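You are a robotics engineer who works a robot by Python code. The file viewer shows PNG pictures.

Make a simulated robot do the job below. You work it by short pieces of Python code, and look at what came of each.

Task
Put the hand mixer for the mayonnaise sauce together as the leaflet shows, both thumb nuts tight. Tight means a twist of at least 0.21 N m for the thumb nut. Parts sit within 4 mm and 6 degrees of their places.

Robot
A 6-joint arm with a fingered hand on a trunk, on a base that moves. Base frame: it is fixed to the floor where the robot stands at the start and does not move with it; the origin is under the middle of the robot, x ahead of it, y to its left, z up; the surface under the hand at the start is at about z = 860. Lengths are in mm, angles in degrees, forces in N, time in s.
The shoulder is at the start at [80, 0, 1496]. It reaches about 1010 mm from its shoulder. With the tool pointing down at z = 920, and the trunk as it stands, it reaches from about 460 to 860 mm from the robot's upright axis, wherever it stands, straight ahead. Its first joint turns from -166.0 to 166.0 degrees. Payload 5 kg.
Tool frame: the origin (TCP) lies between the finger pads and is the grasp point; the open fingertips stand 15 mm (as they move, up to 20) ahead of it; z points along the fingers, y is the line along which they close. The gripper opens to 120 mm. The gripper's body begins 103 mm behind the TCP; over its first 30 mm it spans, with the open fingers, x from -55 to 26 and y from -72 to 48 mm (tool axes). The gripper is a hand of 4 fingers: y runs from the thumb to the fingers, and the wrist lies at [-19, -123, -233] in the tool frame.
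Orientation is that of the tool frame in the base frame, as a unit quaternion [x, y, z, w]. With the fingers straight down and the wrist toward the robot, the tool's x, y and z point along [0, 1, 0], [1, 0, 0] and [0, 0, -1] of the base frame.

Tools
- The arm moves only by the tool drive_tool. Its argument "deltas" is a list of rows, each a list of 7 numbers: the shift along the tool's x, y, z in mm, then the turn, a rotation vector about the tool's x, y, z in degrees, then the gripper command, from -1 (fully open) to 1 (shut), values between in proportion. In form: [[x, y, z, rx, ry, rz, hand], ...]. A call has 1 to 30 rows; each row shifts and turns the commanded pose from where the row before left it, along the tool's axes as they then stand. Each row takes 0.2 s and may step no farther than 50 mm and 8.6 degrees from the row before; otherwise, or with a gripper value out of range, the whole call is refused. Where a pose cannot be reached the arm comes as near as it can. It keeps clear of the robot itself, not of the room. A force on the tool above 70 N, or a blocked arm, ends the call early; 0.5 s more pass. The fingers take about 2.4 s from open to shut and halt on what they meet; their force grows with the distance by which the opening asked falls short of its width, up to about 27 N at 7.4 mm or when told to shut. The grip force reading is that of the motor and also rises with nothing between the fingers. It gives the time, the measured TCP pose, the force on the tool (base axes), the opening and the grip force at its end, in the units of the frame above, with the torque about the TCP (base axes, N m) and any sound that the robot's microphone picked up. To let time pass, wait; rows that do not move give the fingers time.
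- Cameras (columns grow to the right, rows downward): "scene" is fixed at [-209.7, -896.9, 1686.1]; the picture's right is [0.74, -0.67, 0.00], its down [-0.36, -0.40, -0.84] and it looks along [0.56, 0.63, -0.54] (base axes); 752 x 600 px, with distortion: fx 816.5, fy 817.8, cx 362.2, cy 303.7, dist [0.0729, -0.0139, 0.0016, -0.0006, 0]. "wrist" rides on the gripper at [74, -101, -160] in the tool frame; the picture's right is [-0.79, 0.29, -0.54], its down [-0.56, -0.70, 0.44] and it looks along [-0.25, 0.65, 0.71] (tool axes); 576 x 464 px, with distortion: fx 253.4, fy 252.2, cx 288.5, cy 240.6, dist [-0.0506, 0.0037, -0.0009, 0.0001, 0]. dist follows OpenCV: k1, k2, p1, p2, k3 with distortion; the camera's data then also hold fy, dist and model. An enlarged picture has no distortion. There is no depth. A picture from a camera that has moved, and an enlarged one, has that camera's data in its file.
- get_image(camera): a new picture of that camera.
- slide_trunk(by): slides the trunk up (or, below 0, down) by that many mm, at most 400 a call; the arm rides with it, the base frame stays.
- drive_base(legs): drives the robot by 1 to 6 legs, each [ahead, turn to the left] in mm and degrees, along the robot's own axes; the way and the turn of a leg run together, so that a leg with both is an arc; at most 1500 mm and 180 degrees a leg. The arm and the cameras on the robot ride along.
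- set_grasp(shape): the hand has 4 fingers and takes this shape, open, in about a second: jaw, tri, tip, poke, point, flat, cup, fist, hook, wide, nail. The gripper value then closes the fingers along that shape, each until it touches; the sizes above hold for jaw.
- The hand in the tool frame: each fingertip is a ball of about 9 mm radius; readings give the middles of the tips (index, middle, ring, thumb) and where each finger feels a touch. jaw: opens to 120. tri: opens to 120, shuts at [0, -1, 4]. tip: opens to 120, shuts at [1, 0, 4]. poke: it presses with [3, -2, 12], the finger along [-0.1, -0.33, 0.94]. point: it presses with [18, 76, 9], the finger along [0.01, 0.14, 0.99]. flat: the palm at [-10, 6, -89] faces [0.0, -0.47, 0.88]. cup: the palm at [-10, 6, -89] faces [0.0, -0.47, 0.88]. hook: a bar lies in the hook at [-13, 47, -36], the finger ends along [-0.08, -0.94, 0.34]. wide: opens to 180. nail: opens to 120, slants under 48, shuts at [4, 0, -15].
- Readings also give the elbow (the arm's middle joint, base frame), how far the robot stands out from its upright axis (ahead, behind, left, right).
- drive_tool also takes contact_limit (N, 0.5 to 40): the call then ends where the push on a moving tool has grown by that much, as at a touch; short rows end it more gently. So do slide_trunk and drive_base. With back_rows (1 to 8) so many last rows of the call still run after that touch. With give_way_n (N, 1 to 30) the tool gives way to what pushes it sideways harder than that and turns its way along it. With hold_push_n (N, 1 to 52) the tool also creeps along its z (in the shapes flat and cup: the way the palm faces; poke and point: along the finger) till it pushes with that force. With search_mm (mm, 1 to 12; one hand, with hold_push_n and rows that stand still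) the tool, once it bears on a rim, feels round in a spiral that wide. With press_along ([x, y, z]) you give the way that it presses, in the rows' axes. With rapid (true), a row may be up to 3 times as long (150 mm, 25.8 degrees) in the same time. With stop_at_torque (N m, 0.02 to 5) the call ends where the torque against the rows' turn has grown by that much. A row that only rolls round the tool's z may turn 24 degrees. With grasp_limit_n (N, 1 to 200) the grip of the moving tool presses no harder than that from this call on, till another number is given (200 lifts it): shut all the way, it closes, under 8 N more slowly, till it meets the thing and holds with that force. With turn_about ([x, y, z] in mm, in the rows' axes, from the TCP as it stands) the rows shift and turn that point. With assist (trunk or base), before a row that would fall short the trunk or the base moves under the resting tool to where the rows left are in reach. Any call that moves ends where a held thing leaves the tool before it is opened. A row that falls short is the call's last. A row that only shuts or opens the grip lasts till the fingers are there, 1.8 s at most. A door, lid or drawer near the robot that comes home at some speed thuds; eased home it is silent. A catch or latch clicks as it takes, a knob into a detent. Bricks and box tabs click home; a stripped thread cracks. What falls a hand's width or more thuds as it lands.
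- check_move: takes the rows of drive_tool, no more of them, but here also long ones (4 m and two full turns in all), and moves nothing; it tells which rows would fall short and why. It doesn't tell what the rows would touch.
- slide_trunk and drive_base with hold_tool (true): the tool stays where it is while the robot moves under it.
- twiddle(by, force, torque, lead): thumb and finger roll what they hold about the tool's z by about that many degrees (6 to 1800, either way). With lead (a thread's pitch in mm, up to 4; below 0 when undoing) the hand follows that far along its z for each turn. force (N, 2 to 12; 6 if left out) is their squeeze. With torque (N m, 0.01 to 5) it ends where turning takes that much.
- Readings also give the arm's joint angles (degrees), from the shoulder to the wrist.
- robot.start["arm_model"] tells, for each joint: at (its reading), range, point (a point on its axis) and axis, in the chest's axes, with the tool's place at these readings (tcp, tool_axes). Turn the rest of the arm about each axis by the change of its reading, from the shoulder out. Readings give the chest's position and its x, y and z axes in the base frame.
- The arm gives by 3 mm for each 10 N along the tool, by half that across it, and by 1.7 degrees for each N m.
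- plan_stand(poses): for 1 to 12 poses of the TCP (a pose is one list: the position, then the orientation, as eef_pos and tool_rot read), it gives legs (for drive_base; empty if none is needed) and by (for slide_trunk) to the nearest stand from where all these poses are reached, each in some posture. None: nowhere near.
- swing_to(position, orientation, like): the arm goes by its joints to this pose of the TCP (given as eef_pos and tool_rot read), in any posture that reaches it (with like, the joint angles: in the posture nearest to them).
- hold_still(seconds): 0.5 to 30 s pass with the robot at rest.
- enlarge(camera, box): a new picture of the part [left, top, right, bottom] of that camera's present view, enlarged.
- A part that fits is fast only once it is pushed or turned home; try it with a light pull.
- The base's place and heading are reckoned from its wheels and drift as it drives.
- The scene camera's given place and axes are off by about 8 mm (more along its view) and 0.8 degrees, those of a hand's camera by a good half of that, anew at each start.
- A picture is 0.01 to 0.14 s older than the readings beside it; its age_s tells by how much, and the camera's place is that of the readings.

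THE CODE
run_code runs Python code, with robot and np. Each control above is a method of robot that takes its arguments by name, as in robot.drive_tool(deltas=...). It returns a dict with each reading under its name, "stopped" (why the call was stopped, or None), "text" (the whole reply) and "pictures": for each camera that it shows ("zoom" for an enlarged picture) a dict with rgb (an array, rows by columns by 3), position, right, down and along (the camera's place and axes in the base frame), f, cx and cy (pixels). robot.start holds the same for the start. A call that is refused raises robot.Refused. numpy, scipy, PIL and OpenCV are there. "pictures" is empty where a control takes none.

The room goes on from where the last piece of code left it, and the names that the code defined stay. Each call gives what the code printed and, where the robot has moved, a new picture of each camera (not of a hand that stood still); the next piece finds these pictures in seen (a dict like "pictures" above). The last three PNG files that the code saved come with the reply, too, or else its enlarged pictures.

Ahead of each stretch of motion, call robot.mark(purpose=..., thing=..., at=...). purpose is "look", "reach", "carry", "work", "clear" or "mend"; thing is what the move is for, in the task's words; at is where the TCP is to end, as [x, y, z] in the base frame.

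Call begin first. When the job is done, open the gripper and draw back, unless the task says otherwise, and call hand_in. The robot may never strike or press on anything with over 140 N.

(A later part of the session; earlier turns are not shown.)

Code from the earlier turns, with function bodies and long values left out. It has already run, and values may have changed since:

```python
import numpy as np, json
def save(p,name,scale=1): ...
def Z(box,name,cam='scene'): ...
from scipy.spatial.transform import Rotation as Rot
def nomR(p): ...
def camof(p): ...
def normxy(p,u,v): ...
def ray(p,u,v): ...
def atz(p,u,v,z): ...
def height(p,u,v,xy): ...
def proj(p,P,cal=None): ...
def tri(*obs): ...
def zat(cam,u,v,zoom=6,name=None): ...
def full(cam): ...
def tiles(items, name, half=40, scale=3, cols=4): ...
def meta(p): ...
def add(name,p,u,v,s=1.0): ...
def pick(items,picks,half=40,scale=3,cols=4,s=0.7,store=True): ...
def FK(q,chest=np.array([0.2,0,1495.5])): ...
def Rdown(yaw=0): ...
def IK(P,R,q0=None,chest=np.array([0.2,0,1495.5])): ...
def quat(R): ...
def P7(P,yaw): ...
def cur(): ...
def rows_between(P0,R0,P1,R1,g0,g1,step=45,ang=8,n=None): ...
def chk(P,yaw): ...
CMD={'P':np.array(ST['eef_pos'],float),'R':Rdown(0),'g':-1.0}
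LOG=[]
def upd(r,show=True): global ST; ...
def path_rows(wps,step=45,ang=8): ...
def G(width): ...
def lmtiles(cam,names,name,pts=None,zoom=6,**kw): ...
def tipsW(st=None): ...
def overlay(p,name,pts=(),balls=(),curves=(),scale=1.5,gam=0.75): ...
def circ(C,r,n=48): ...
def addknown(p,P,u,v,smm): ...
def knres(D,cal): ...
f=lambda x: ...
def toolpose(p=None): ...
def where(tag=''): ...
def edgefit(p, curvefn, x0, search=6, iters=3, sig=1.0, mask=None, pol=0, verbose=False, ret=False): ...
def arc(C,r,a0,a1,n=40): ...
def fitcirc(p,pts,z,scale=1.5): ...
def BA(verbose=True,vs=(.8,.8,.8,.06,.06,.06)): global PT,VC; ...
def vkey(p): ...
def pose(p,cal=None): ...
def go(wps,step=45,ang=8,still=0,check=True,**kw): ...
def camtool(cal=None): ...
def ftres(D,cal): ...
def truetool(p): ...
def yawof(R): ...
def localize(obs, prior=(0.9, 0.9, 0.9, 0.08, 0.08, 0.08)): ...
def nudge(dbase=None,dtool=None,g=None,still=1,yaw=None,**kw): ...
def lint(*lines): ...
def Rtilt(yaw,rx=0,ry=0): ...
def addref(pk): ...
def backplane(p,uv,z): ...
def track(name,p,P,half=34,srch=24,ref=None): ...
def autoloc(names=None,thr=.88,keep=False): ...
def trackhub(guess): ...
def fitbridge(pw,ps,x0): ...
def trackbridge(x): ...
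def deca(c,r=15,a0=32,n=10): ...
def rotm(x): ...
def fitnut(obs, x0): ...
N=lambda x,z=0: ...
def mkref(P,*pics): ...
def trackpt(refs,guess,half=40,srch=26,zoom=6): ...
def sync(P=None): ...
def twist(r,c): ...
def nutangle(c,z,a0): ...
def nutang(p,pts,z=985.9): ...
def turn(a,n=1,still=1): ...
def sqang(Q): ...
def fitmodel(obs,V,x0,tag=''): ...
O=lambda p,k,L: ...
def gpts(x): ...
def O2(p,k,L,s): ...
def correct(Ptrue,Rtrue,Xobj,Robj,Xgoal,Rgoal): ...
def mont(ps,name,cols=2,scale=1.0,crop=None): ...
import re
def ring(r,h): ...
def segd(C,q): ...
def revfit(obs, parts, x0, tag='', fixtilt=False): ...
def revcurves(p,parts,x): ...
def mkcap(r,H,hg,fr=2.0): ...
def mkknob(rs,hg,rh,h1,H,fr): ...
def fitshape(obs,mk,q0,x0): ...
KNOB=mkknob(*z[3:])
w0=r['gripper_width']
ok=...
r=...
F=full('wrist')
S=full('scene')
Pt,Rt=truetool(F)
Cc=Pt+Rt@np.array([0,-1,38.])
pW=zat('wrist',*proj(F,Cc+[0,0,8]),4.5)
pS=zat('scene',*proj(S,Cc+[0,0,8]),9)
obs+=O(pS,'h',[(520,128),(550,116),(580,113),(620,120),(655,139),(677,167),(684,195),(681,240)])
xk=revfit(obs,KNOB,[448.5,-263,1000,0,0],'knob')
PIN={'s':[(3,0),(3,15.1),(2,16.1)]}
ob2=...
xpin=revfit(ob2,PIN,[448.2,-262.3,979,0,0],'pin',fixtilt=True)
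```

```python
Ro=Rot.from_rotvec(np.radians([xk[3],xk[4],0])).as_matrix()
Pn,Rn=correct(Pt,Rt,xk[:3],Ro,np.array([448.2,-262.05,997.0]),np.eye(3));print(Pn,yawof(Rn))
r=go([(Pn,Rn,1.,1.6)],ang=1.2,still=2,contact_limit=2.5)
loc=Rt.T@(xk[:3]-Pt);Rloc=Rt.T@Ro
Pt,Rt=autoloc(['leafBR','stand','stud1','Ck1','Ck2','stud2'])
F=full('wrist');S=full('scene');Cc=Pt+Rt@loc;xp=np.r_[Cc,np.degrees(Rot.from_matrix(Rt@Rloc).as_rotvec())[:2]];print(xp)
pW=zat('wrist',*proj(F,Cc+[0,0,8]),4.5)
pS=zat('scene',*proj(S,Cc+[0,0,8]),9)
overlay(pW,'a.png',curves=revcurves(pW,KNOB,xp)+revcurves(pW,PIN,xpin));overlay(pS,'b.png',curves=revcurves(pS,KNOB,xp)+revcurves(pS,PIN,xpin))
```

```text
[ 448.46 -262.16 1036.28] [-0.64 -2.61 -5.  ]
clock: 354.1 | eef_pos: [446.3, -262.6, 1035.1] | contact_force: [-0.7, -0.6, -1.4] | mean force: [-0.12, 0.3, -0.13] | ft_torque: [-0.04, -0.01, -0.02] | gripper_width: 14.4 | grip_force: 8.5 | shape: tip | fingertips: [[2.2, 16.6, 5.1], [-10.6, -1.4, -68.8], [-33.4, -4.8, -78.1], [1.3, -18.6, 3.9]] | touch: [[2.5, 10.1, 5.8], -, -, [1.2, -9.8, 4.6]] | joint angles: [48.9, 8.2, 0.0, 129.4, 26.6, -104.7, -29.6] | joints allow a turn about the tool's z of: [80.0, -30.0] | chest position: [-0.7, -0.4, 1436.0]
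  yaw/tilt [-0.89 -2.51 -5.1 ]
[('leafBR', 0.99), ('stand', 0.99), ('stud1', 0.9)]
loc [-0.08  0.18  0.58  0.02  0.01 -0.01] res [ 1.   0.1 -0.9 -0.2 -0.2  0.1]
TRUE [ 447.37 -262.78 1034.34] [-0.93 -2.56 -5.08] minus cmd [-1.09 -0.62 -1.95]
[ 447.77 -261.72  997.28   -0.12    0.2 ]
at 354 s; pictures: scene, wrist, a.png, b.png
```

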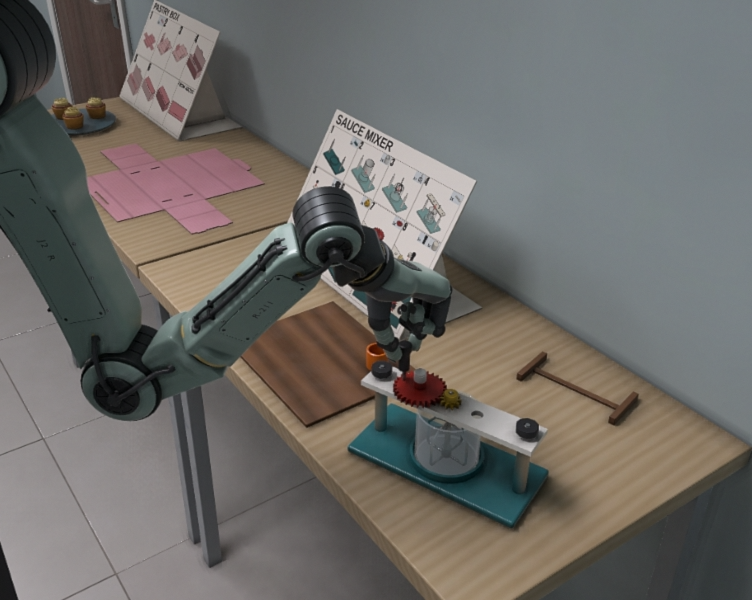

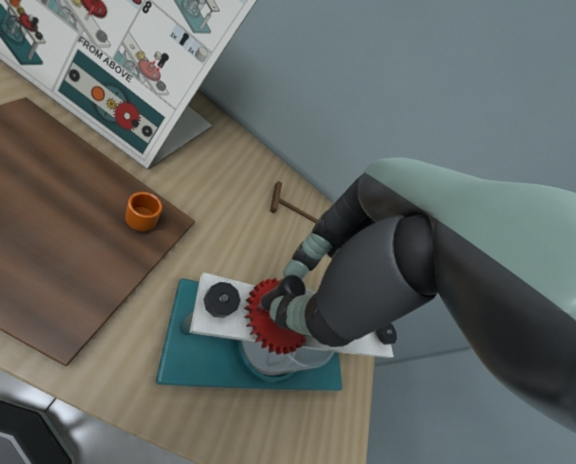

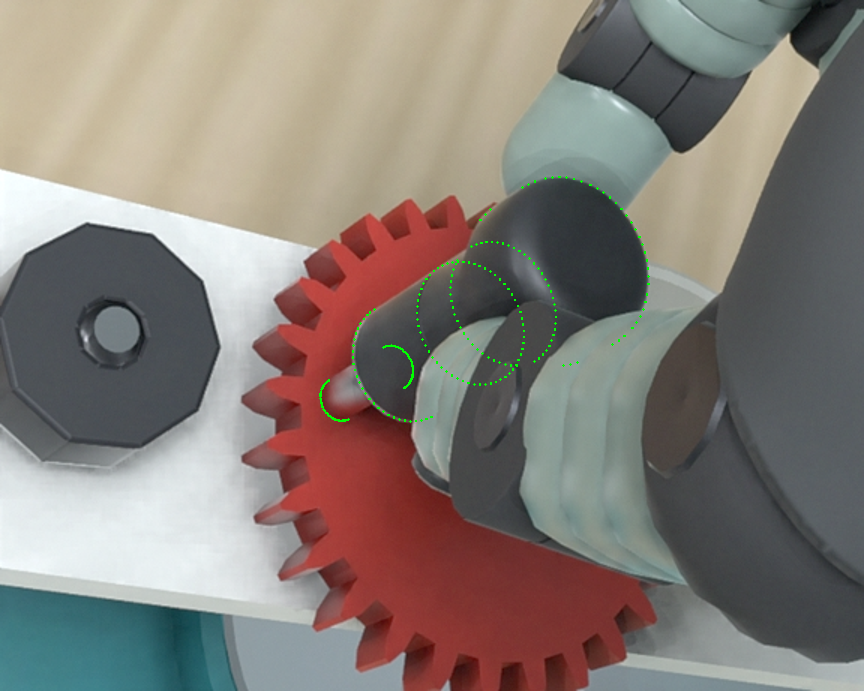

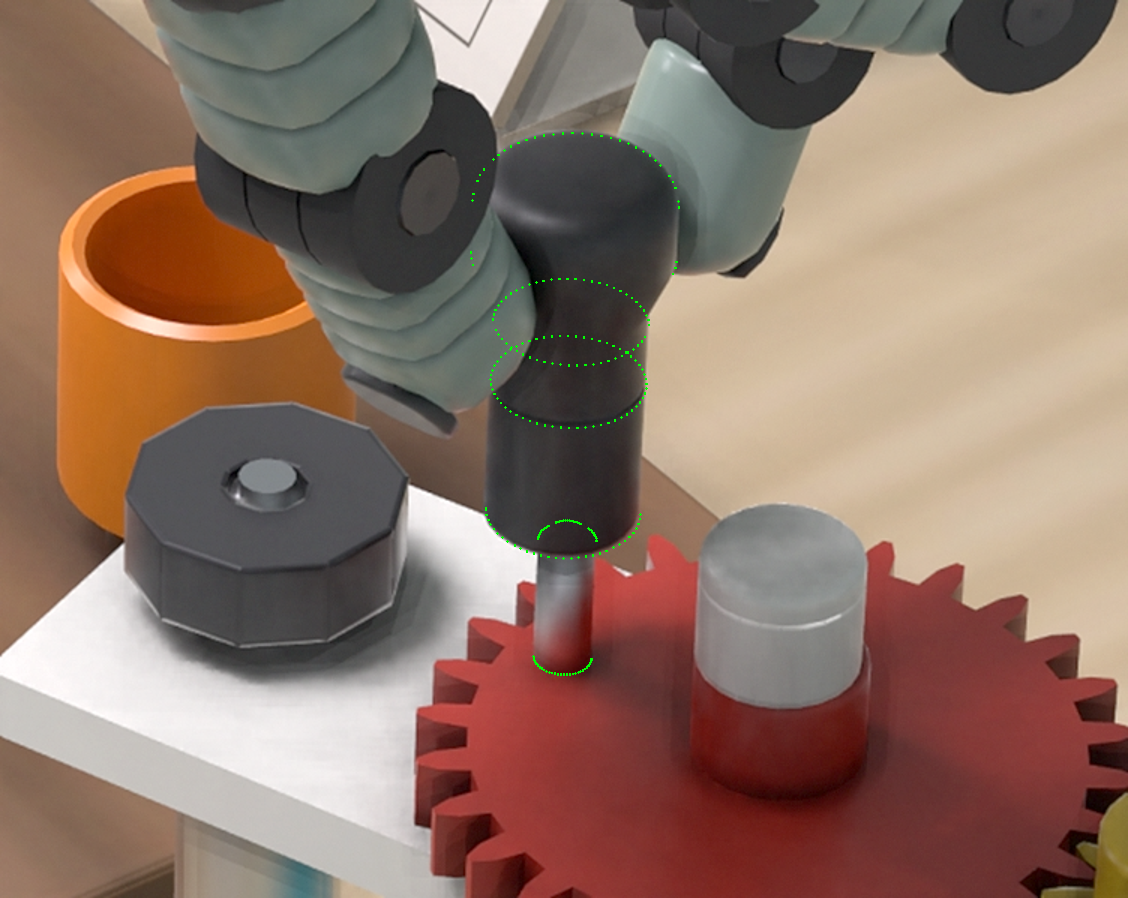

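```python
r=go([(CMD['P']+[0.5,-0.4,-1.5],None,1.,1.5),(CMD['P']+[0.5,-0.4,-7],None,1.,1.2),(CMD['P']+[0.5,-0.4,-21.5],None,1.,1.7)],still=1,contact_limit=4)
F=full('wrist');S=full('scene');xs=np.r_[xpin[:3],0,0]
pW=zat('wrist',*proj(F,xs[:3]+[0,0,16]),4.5)
pS=zat('scene',*proj(S,xs[:3]+[0,0,16]),9)
overlay(pW,'a.png',curves=revcurves(pW,KNOB,xs));overlay(pS,'b.png',curves=revcurves(pS,KNOB,xs))
```

```text
clock: 357.7 | eef_pos: [446.9, -263.0, 1016.1] | contact_force: [0.6, 0.3, 3.0] | ft_torque: [0.01, -0.03, -0.01] | gripper_width: 14.4 | grip_force: 9.0 | shape: tip | fingertips: [[2.2, 16.6, 5.1], [-10.6, -1.4, -68.8], [-33.4, -4.8, -78.1], [1.3, -18.6, 3.9]] | touch: [[1.7, 10.4, 4.3], -, -, [0.6, -9.9, 4.4]] | joint angles: [48.9, 6.2, 0.0, 127.7, 26.2, -101.4, -31.3] | joints allow a turn about the tool's z of: [90.0, -30.0] | chest position: [-1.2, -0.3, 1436.0]
  yaw/tilt [-0.97 -2.59 -5.1 ]
at 358 s; pictures: scene, wrist, a.png, b.png
```

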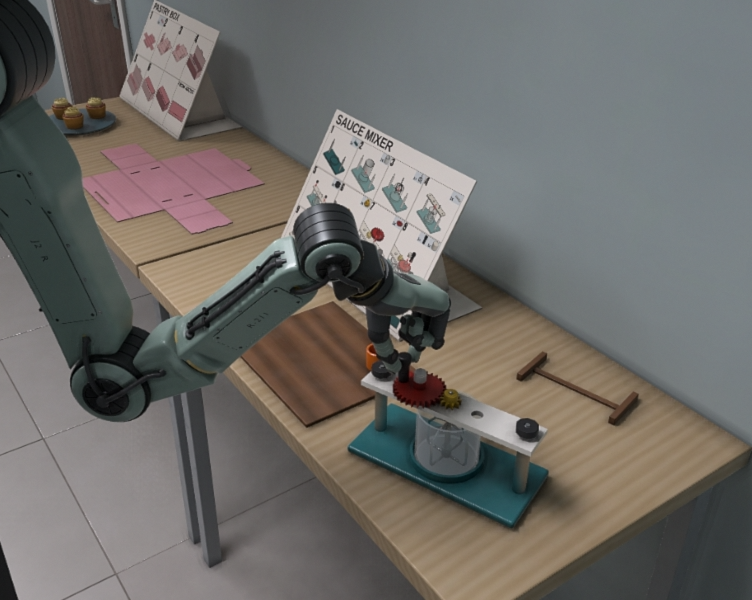

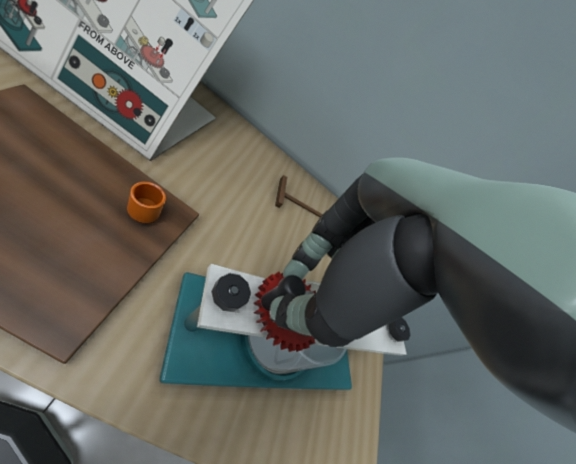

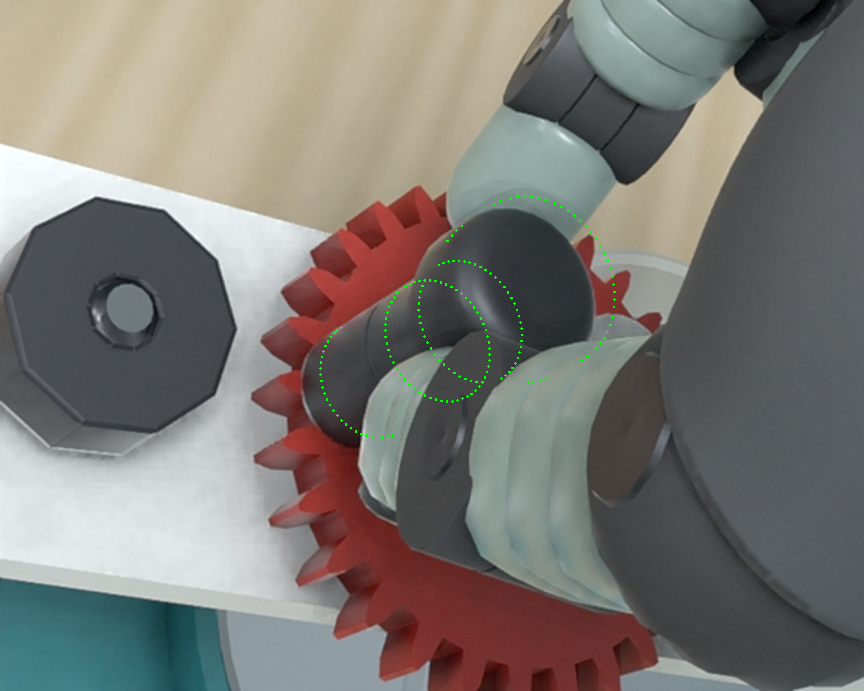

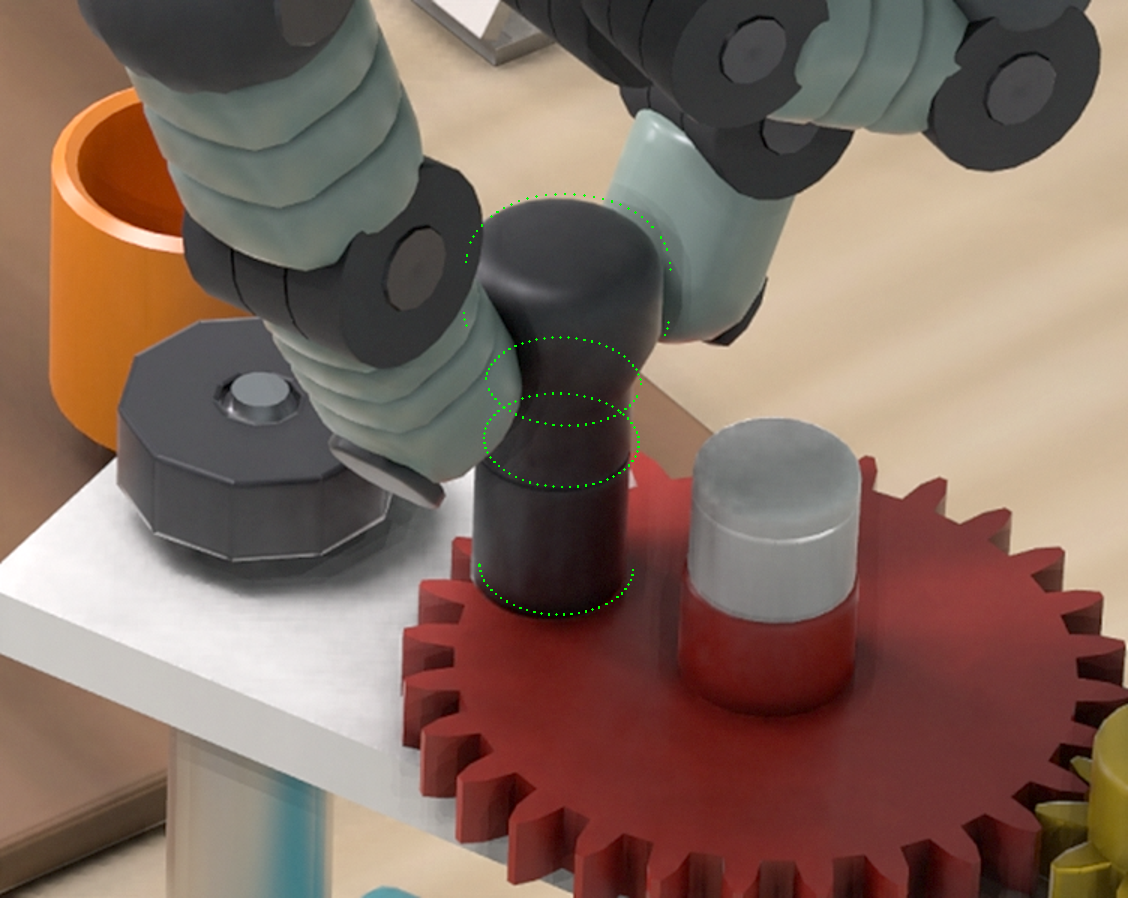

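```python
robot.mark(purpose='work',thing='knob',at=[447.5,-263,1015.5])
r=robot.drive_tool(deltas=[[0,0,0,0,0,0,1.]]*6,hold_push_n=7);upd(r)
S=full('scene');pS=zat('scene',*proj(S,xs[:3]+[0,0,16]),9);overlay(pS,'b.png',curves=revcurves(pS,KNOB,xs))
```

```text
clock: 359.1 | eef_pos: [446.8, -262.9, 1015.9] | contact_force: [0.2, 0.7, 6.3] | mean force: [-1.07, 0.48, 6.05] | ft_torque: [0.02, 0.0, 0.0] | gripper_width: 14.7 | grip_force: 9.1 | shape: tip | fingertips: [[1.8, 15.8, 4.9], [-10.6, -1.4, -68.8], [-33.4, -4.8, -78.1], [1.3, -18.6, 3.9]] | touch: [[1.3, 10.5, 4.6], -, -, [1.1, -10.2, 4.7]] | joint angles: [49.0, 6.2, 0.0, 127.6, 26.3, -101.3, -31.4] | joints allow a turn about the tool's z of: [90.0, -30.0] | chest position: [-0.1, 0.9, 1435.3] | heard: snap
  yaw/tilt [-1.05 -2.51 -5.1 ]
at 359 s; pictures: scene, wrist, b.png
```

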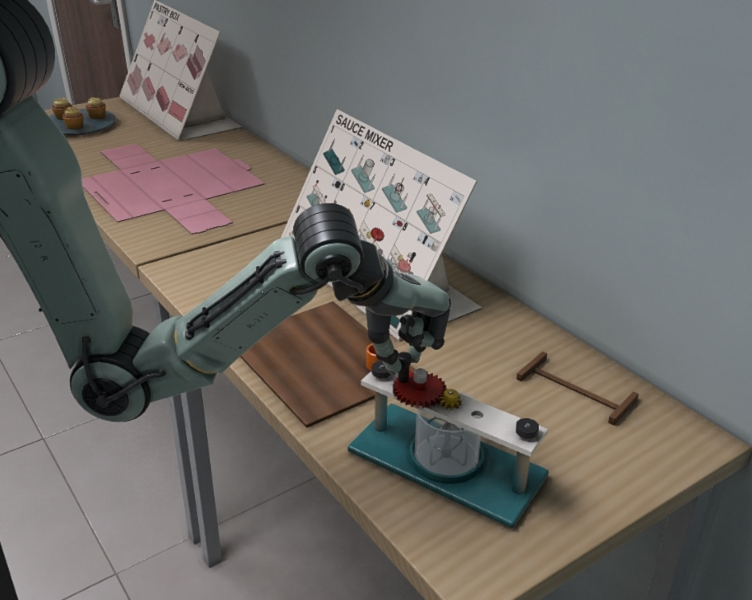

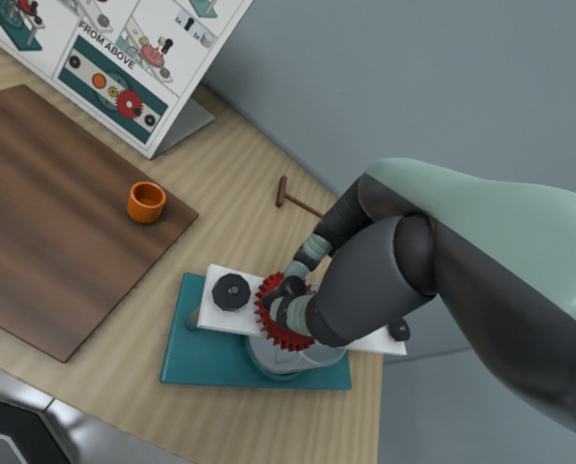

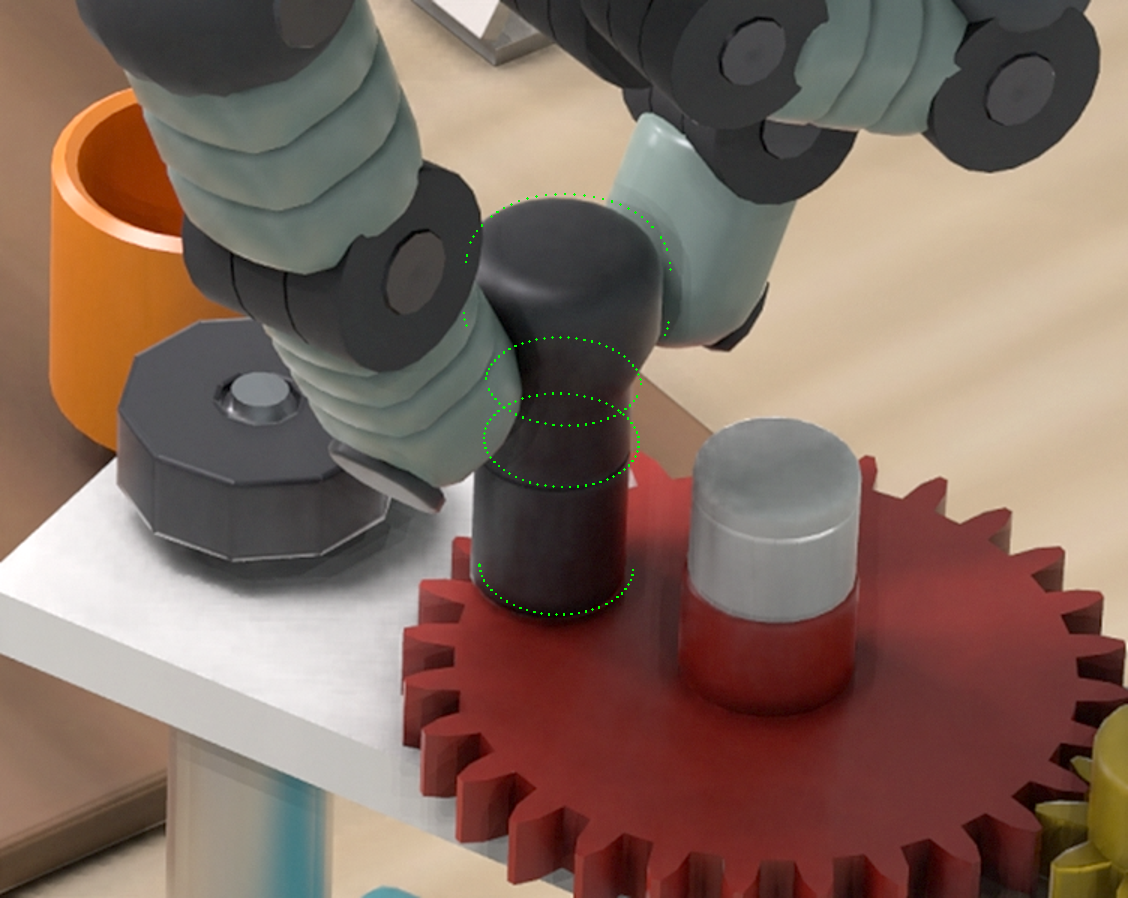

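```python
for i,l in enumerate(LOG):
    if 96<=i<=108 or 10<=i<=36:
        m=re.search(r'mean force: (.*)',l['text'])
        print(i,l.get('clock'),l['eef_pos'],l['contact_force'],m.group(1) if m else '',l['gripper_width'],l['grip_force'],(l['stopped'] or '')[:50])
```

```text
10 18.5 [473.4, -323.7, 1031.9] [-0.6, -0.2, 0.8]  107.9 0.1 
11 22.4 [531.5, 253.3, 1011.7] [-0.3, 0.3, -0.4]  42.1 0.0 
12 23.5 [534.7, 252.6, 968.2] [-0.3, 0.4, -0.4]  28.1 4.7 
13 25.4 [534.8, 252.5, 968.1] [-0.3, -0.5, -0.3] [0.06, 0.02, -0.03] 0.0 11.4 
14 27.7 [534.8, 252.6, 968.1] [-0.1, 0.4, -0.5] [0.2, -0.04, 0.07] 25.2 0.2 
15 28.6 [532.7, 255.1, 965.7] [0.2, -0.6, 0.4]  19.7 0.1 
16 30.7 [532.6, 255.1, 965.8] [0.0, 0.4, -0.6] [-0.22, -0.18, 0.27] 2.8 6.9 
17 36.4 [467.3, -336.9, 1084.7] [0.0, 0.8, -0.6]  1.1 7.3 
18 37.8 [465.8, -331.7, 1002.8] [0.3, 0.3, -1.1]  1.1 7.0 
19 38.3 [462.4, -334.8, 998.7] [-0.5, 0.4, 0.1]  1.1 6.4 
20 39.2 [467.5, -334.8, 999.6] [0.2, 1.0, 0.2] [0.17, -0.09, -0.78] 1.9 6.4 
21 40.1 [466.3, -334.5, 997.2] [-0.5, 0.4, -0.8] [0.04, -0.4, -0.91] 1.9 6.9 
22 42.6 [464.1, -333.9, 984.2] [-0.1, -1.2, 0.2]  3.7 6.7 stopped in row 9: the force on the tool changed by
23 45.0 [464.1, -334.0, 983.9] [-0.1, 0.0, 0.1] [0.02, 0.01, 0.07] 31.7 0.0 
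24 46.4 [482.0, -337.0, 1031.6] [-0.1, -0.3, 0.5]  45.3 0.1 
25 47.3 [481.2, -337.8, 1030.6] [-0.1, 0.3, -0.3]  112.2 0.2 
26 51.0 [745.3, -355.3, 1010.1] [-0.1, -0.4, 0.9]  86.7 0.0 
27 52.3 [747.1, -354.9, 950.9] [-0.8, 0.1, 0.2]  86.1 0.1 
28 53.2 [744.0, -355.3, 900.6] [0.6, 0.5, 0.4]  72.5 0.1 
29 54.1 [746.2, -351.7, 882.5] [0.3, 0.9, -0.1]  66.2 0.1 
30 55.4 [744.6, -351.3, 882.8] [-0.3, 0.4, -0.7] [0.05, -0.35, 0.0] 47.1 16.2 
31 59.7 [466.7, -330.1, 1007.6] [0.4, 0.1, -2.0]  46.0 16.0 
32 61.8 [467.4, -329.8, 995.0] [0.6, -0.1, 0.4]  45.8 15.6 stopped in row 8: the force on the tool changed by
33 62.4 [466.1, -331.3, 996.3] [-0.3, 0.0, -1.0] [-0.29, 0.1, -1.16] 45.4 16.0 
34 65.0 [467.0, -330.3, 974.1] [-0.4, 0.5, -0.9]  45.4 15.8 
35 66.7 [467.1, -330.3, 976.0] [0.6, -0.1, 0.4]  59.3 0.2 
36 68.0 [469.0, -319.6, 1022.9] [-0.2, -0.3, 0.1]  64.3 0.1 
96 283.7 [581.1, -3.5, 888.2] [0.5, 0.6, 1.1]  17.9 3.6 
97 287.8 [464.3, -332.9, 1015.6] [0.2, 0.6, -1.0]  13.4 2.9 
98 288.3 [466.4, -333.8, 1013.2] [0.0, -0.2, -0.9]  13.4 3.2 
99 291.4 [466.3, -335.1, 989.0] [-0.3, 0.0, 0.3]  13.4 3.2 
100 293.2 [466.5, -335.1, 988.8] [-0.4, 0.3, -1.1] [0.06, -0.12, 0.45] 30.2 0.1 
101 294.3 [475.5, -329.1, 1027.5] [0.1, -0.1, 0.4]  41.4 0.1 
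102 295.2 [475.6, -329.2, 1027.4] [-0.8, 0.1, 0.2]  112.0 0.1 
103 298.2 [458.9, -8.0, 904.5] [-0.8, 0.7, 0.2]  94.2 0.0 
104 298.8 [457.6, -9.2, 887.4] [0.6, 0.3, -0.5]  90.3 4.4 
105 300.6 [458.6, -9.9, 882.7] [0.3, -0.4, 1.8]  86.7 0.1 stopped in row 7: the force on the tool changed by
106 301.7 [458.7, -9.9, 882.9] [0.0, -0.3, 3.2]  73.9 0.0 
107 303.0 [457.9, -9.9, 906.5] [0.0, -0.1, -0.1]  46.8 0.1 
108 305.4 [457.9, -9.9, 906.4] [-0.2, 0.3, -0.6] [0.01, -0.15, 0.06] 40.6 0.1
at 359 s; pictures: none, as the robot has not moved
```

```python
robot.mark(purpose='clear',thing='knob',at=[449,-264,1042])
r=robot.drive_tool(deltas=[[0,0,0,0,0,0,G(32)]]);upd(r);CMD['g']=G(32)
CMD['P']=CMD['P']+[0,0,-1.2]
r=go([(CMD['P']+[0,0,12],None,G(36),12),(np.array([449.5,-264,1044.]),-4,G(36),16)])
robot.mark(purpose='work',thing='pinion',at=[466.7,-333.6,1001])
r=go([(np.array([458,-300,1042.]),-1,G(22),22),(np.array([467.5,-333,1026.]),2,G(6),20),(np.array([467.7,-333.2,1009.]),2,G(4),9)],still=2)
Pt,Rt=autoloc(['leafBR','stand','stud1','Ck1','Ck2','stud2'])
F=full('wrist');S=full('scene');PP=np.array([466.1,-333.15,988.3])
pW=zat('wrist',*proj(F,PP+[0,0,5]),4.5)
pS=zat('scene',*proj(S,PP+[0,0,8]),8)
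print('hub in tool',Rt.T@(PP-Pt))
overlay(pW,'a.png',curves=[circ(PP,9)]);overlay(pS,'b.png',curves=[circ(PP,9)])
```

```text
clock: 361.6 | eef_pos: [446.8, -262.9, 1016.3] | contact_force: [-0.3, -0.3, 0.6] | mean force: [0.12, 0.19, 0.02] | ft_torque: [0.0, 0.0, -0.02] | gripper_width: 30.9 | grip_force: 0.0 | shape: tip | fingertips: [[0.8, 25.8, 5.4], [-11.4, -4.1, -56.7], [-32.8, -9.2, -64.4], [-0.2, -26.3, 4.0]] | joint angles: [48.9, 6.3, 0.0, 127.8, 26.2, -101.6, -31.2] | joints allow a turn about the tool's z of: [90.0, -30.0] | chest position: [0.3, 0.5, 1435.4]
  yaw/tilt [-0.97 -2.43 -4.94]
clock: 362.6 | eef_pos: [448.5, -264.2, 1042.7] | contact_force: [-0.4, 0.3, -0.6] | ft_torque: [0.02, 0.02, -0.01] | gripper_width: 33.3 | grip_force: 0.1 | shape: tip | fingertips: [[1.1, 26.5, 5.2], [-11.4, -3.7, -55.7], [-32.8, -9.2, -64.4], [0.4, -28.1, 3.7]] | joint angles: [48.5, 10.9, 0.0, 128.3, 26.4, -108.6, -29.0] | joints allow a turn about the tool's z of: [80.0, -20.0] | chest position: [0.7, 0.3, 1435.4]
  yaw/tilt [-0.24 -0.24 -4.05]
clock: 364.5 | eef_pos: [466.6, -333.3, 1009.0] | contact_force: [0.6, -0.2, 0.2] | mean force: [0.05, -0.17, -0.13] | ft_torque: [0.03, 0.0, -0.01] | gripper_width: 5.1 | grip_force: 0.1 | shape: tip | fingertips: [[1.8, 10.6, 5.4], [-11.1, -4.7, -55.6], [-32.8, -9.2, -64.4], [-0.2, -13.2, 4.5]] | joint angles: [53.5, 16.7, 0.0, 112.4, 30.7, -103.6, -41.4] | joints allow a turn about the tool's z of: [110.0, -30.0] | chest position: [0.2, 0.7, 1435.4]
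  yaw/tilt [-0.32 -0.16  1.94]
[('leafBR', 1.0), ('stand', 1.0), ('stud1', 1.0)]
loc [-0.36 -0.13 -0.38 -0.02  0.02  0.  ] res [-0.6  0.6  0.9 -0.2 -0.  -0.2]
TRUE [ 466.56 -332.73 1008.07] [-0.28 -0.28  1.97] minus cmd [-1.14  0.47 -0.93]
hub in tool [-0.31 -0.57 19.77]
at 365 s; pictures: scene, wrist, a.png, b.png
```

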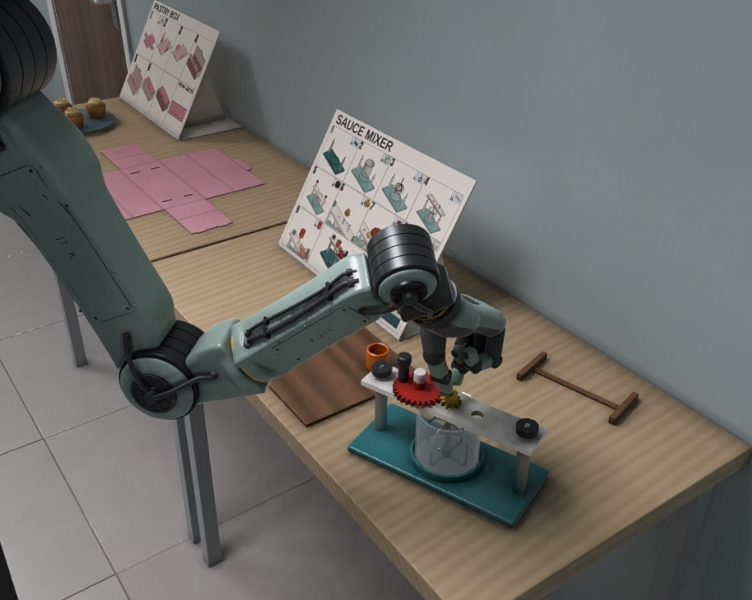

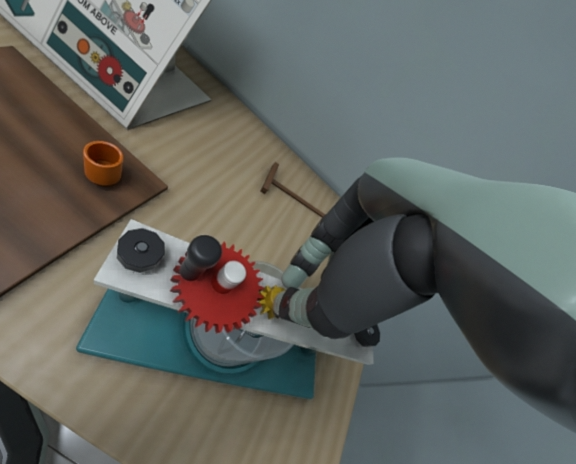

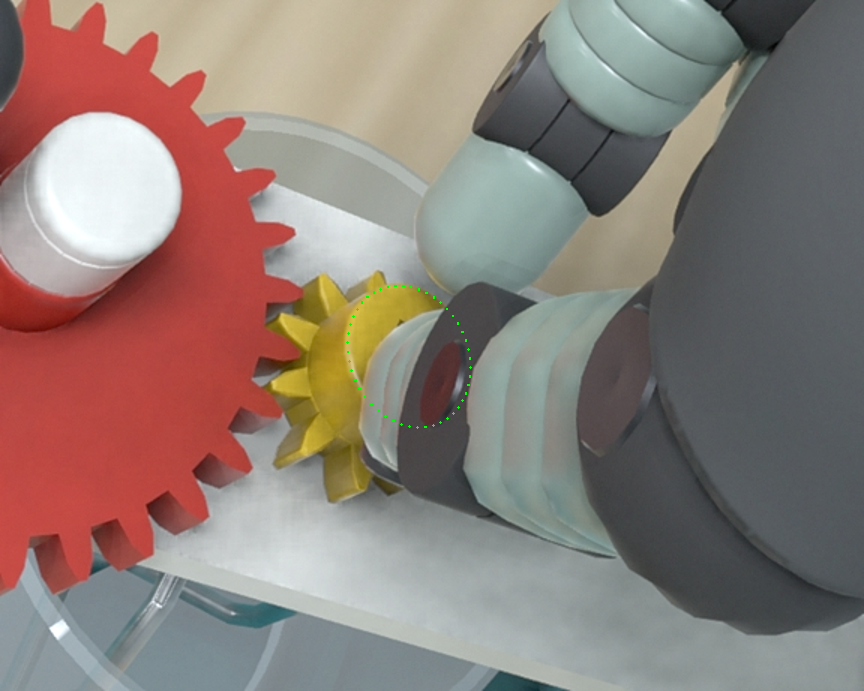

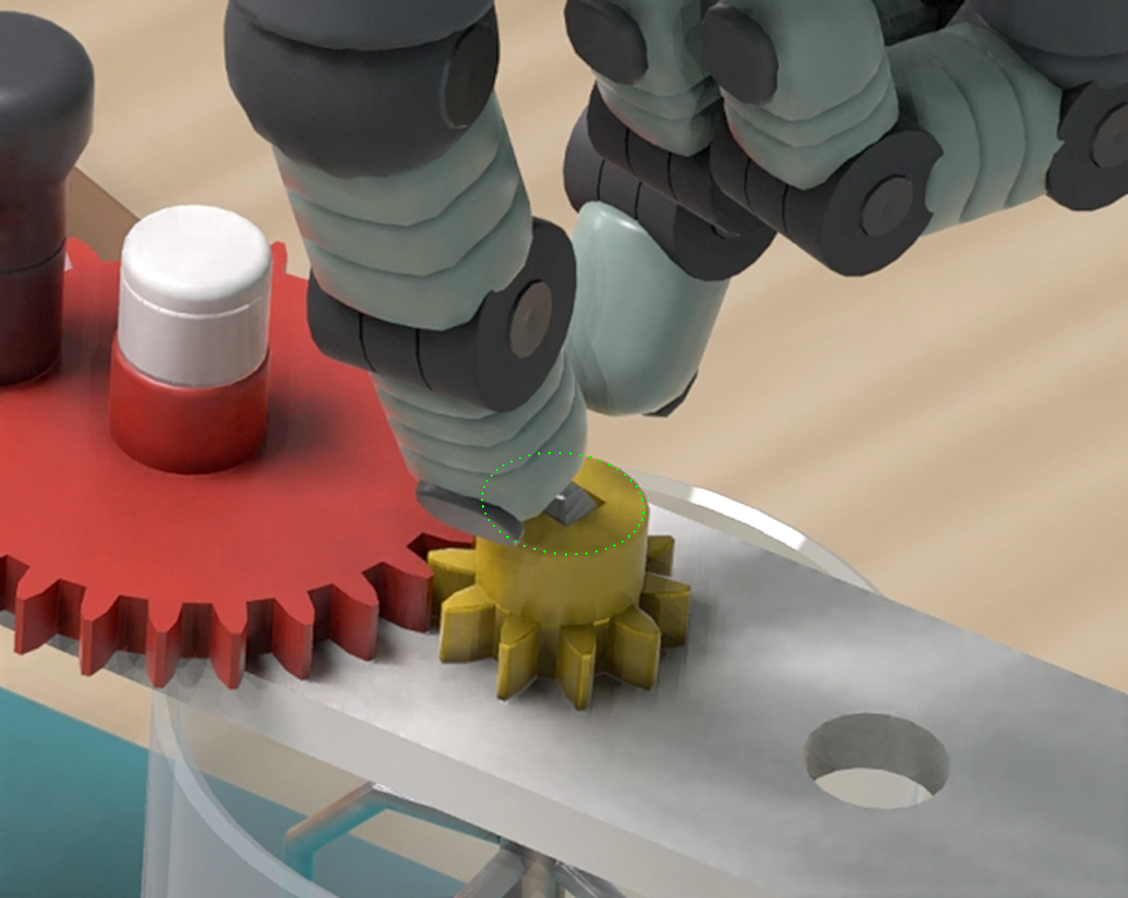

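```python
r=go([(CMD['P']+[0,-0.6,-9.5],None,None,2.0)],still=0,contact_limit=3)
r=robot.drive_tool(deltas=[[0,0,0,0,0,0,G(4)]]*7,hold_push_n=8);upd(r)
S=full('scene');pS=zat('scene',*proj(S,PP+[0,0,4]),8);overlay(pS,'b.png',curves=[circ(PP,9)])
F=full('wrist');pWf=zat('wrist',*proj(F,PT['funnel']+[0,0,-20]),7);pSf=zat('scene',*proj(S,PT['funnel']+[0,0,-20]),12)
overlay(pWf,'a.png');overlay(pSf,'c.png',scale=1.5)
```

```text
clock: 366.4 | eef_pos: [466.2, -334.1, 1001.8] | contact_force: [0.9, -0.1, 2.3] | ft_torque: [0.0, -0.03, -0.03] | gripper_width: 1.0 | grip_force: 0.0 | shape: tip | fingertips: [[2.3, 11.0, 5.6], [-11.1, -4.7, -55.6], [-32.8, -9.2, -64.4], [0.5, -12.0, 4.3]] | touch: [[1.7, 9.4, 12.8], -, -, [1.3, -8.6, 13.6]] | joint angles: [53.7, 16.4, 0.0, 111.6, 30.6, -102.6, -42.2] | joints allow a turn about the tool's z of: [110.0, -30.0] | chest position: [0.0, 0.7, 1435.4] | stopped in row 5: the force on the tool changed by as much as was asked; the commanded pose now lies on the row's line, as far along as the tool got
  yaw/tilt [-0.32 -0.16  1.94]
clock: 368.2 | eef_pos: [465.1, -334.2, 1000.5] | contact_force: [0.2, 0.6, 9.3] | mean force: [0.81, -0.31, 6.83] | ft_torque: [0.04, -0.01, -0.02] | gripper_width: 2.8 | grip_force: 0.2 | shape: tip | fingertips: [[3.2, 7.1, 3.5], [-10.8, -4.0, -60.7], [-32.4, -6.8, -70.8], [-0.2, -9.7, 3.2]] | touch: [[2.7, 7.7, 11.8], -, -, [0.2, -10.0, 11.6]] | joint angles: [53.6, 16.2, 0.0, 111.6, 30.6, -102.1, -42.3] | joints allow a turn about the tool's z of: [110.0, -30.0] | chest position: [-0.7, -0.8, 1434.3]
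  yaw/tilt [-0.41 -0.57  1.94]
at 368 s; pictures: scene, wrist, b.png, a.png, c.png
```

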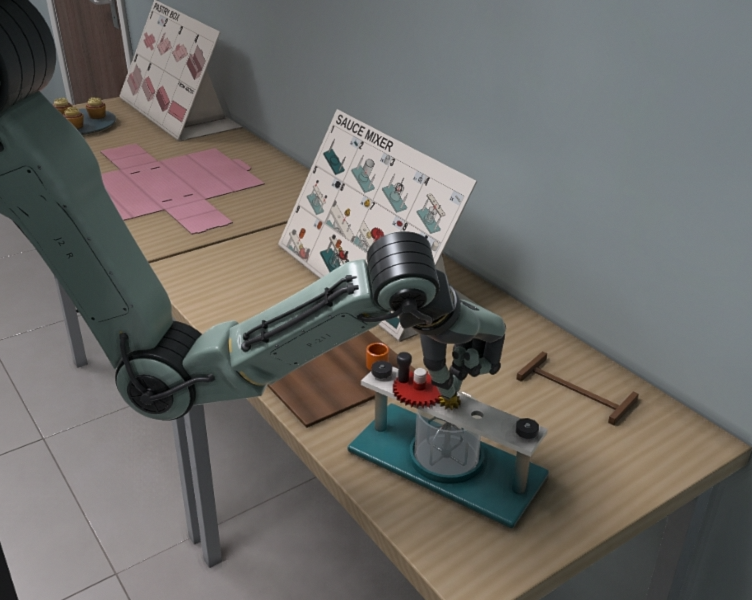

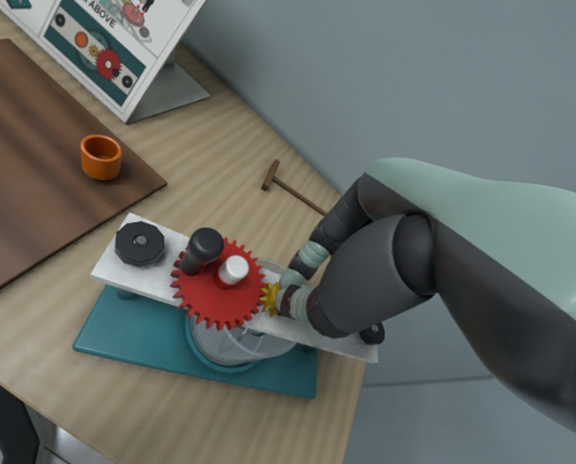

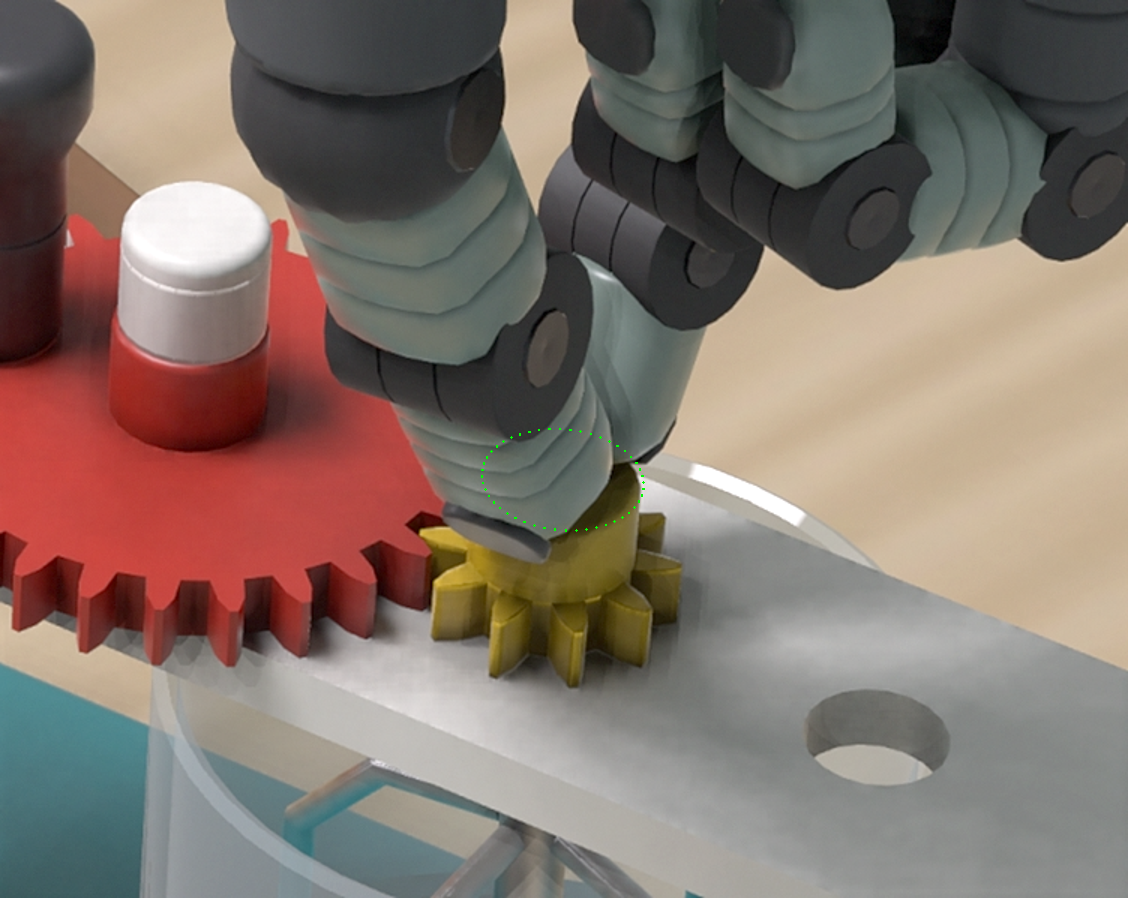

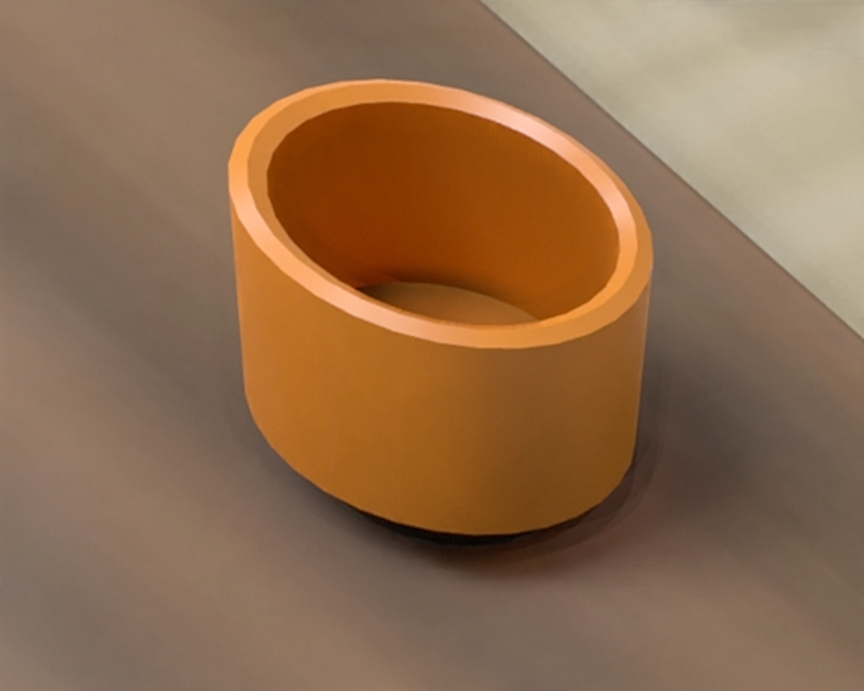

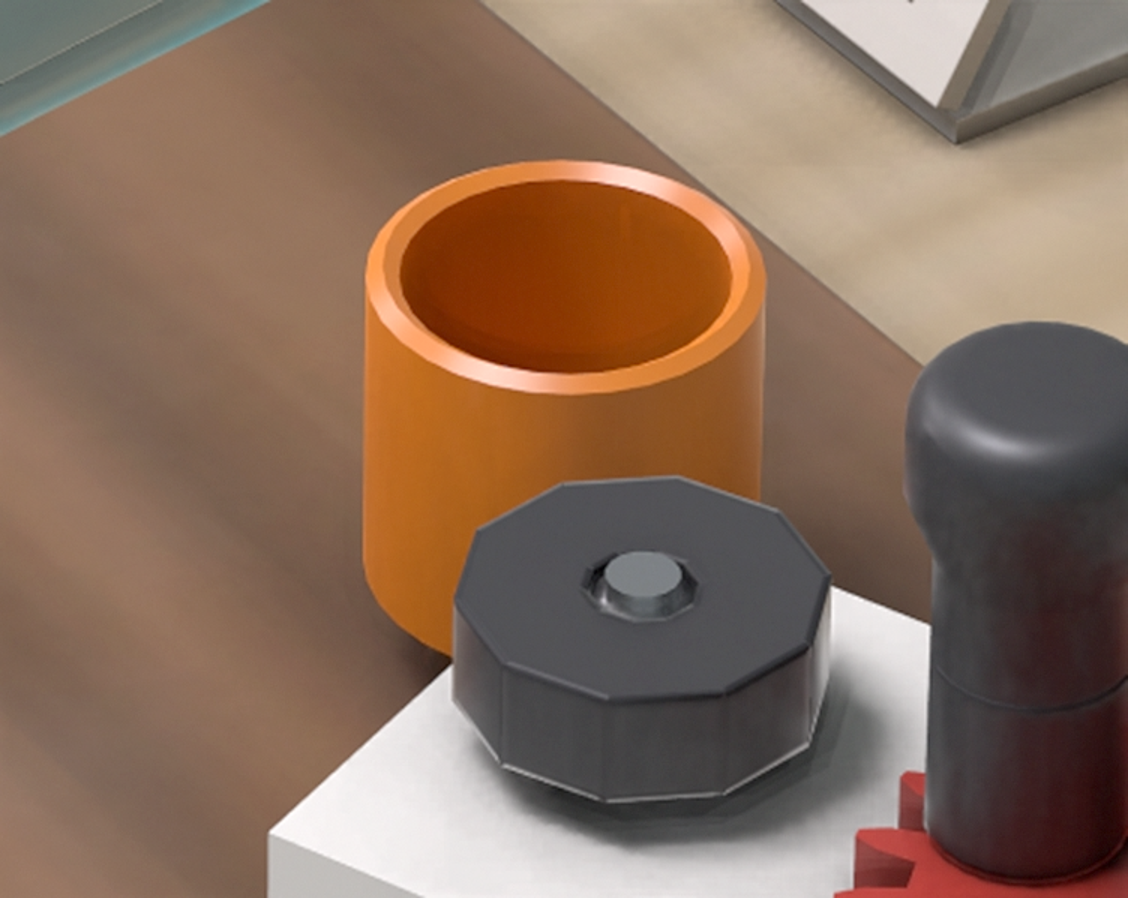

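```python
obs=O(pWf,'s',[(229,185),(237,145),(265,108),(320,84),(380,79),(450,86),(520,109),(585,148),(632,200),(652,255),(644,360),(635,455),(620,490),(575,520),(490,535),(420,529),(350,505),(285,462),(250,415),(238,300)])
obs+=O(pWf,'i',[(268,175),(290,130),(340,106),(400,102),(470,114),(540,145),(595,195),(619,245),(605,290),(560,316),(490,325),(420,316),(350,287),(295,240)])
obs+=O(pSf,'s',[(365,275),(385,222),(440,182),(500,165),(565,160),(640,168),(710,197),(755,243),(766,285),(762,400),(760,490),(364,420),(364,565),(380,605),(420,641)])
obs+=O(pSf,'i',[(400,272),(420,228),(480,193),(565,180),(650,193),(712,232),(732,280),(710,325),(650,360),(570,373),(490,361),(425,325)])
def mkfun(r,H,ri): return {'s':[(r-1.2,0),(r,1.2),(r,H-1.2),(r-1.2,H)],'i':[(ri,H)]}
Pt,Rt=autoloc(['leafBR','stand','stud1','Ck1','Ck2','stud2'])
z=fitshape(obs,mkfun,np.array([19,34,16.]),[535.3,-115.4,875]);FUN=mkfun(*z[3:]);xf=np.r_[z[:3],0,0];print('top',z[2]+z[4])
overlay(pWf,'a.png',curves=revcurves(pWf,FUN,xf)+[circ(np.r_[z[:2],867.5],7),circ(np.r_[z[:2],867.5],15)]);overlay(pSf,'b.png',curves=revcurves(pSf,FUN,xf))
p=zat('scene',299,244,14);overlay(p,'c.png')
```

```text
[('leafBR', 1.0), ('stand', 0.99), ('stud1', 0.99)]
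loc [-0.31  1.1  -0.23 -0.01  0.    0.01] res [ 0.3 -0.2 -0.2  0.1 -0.1  0.2]
TRUE [ 466.35 -334.49 1000.75] [-0.43 -0.56  1.89] minus cmd [-1.35 -0.83 -1.02]
[ 535.81 -115.13  876.92   18.19   32.88   14.91] 2.035816325383828
top 909.8004159343133
at 368 s; pictures: a.png, b.png, c.png
```

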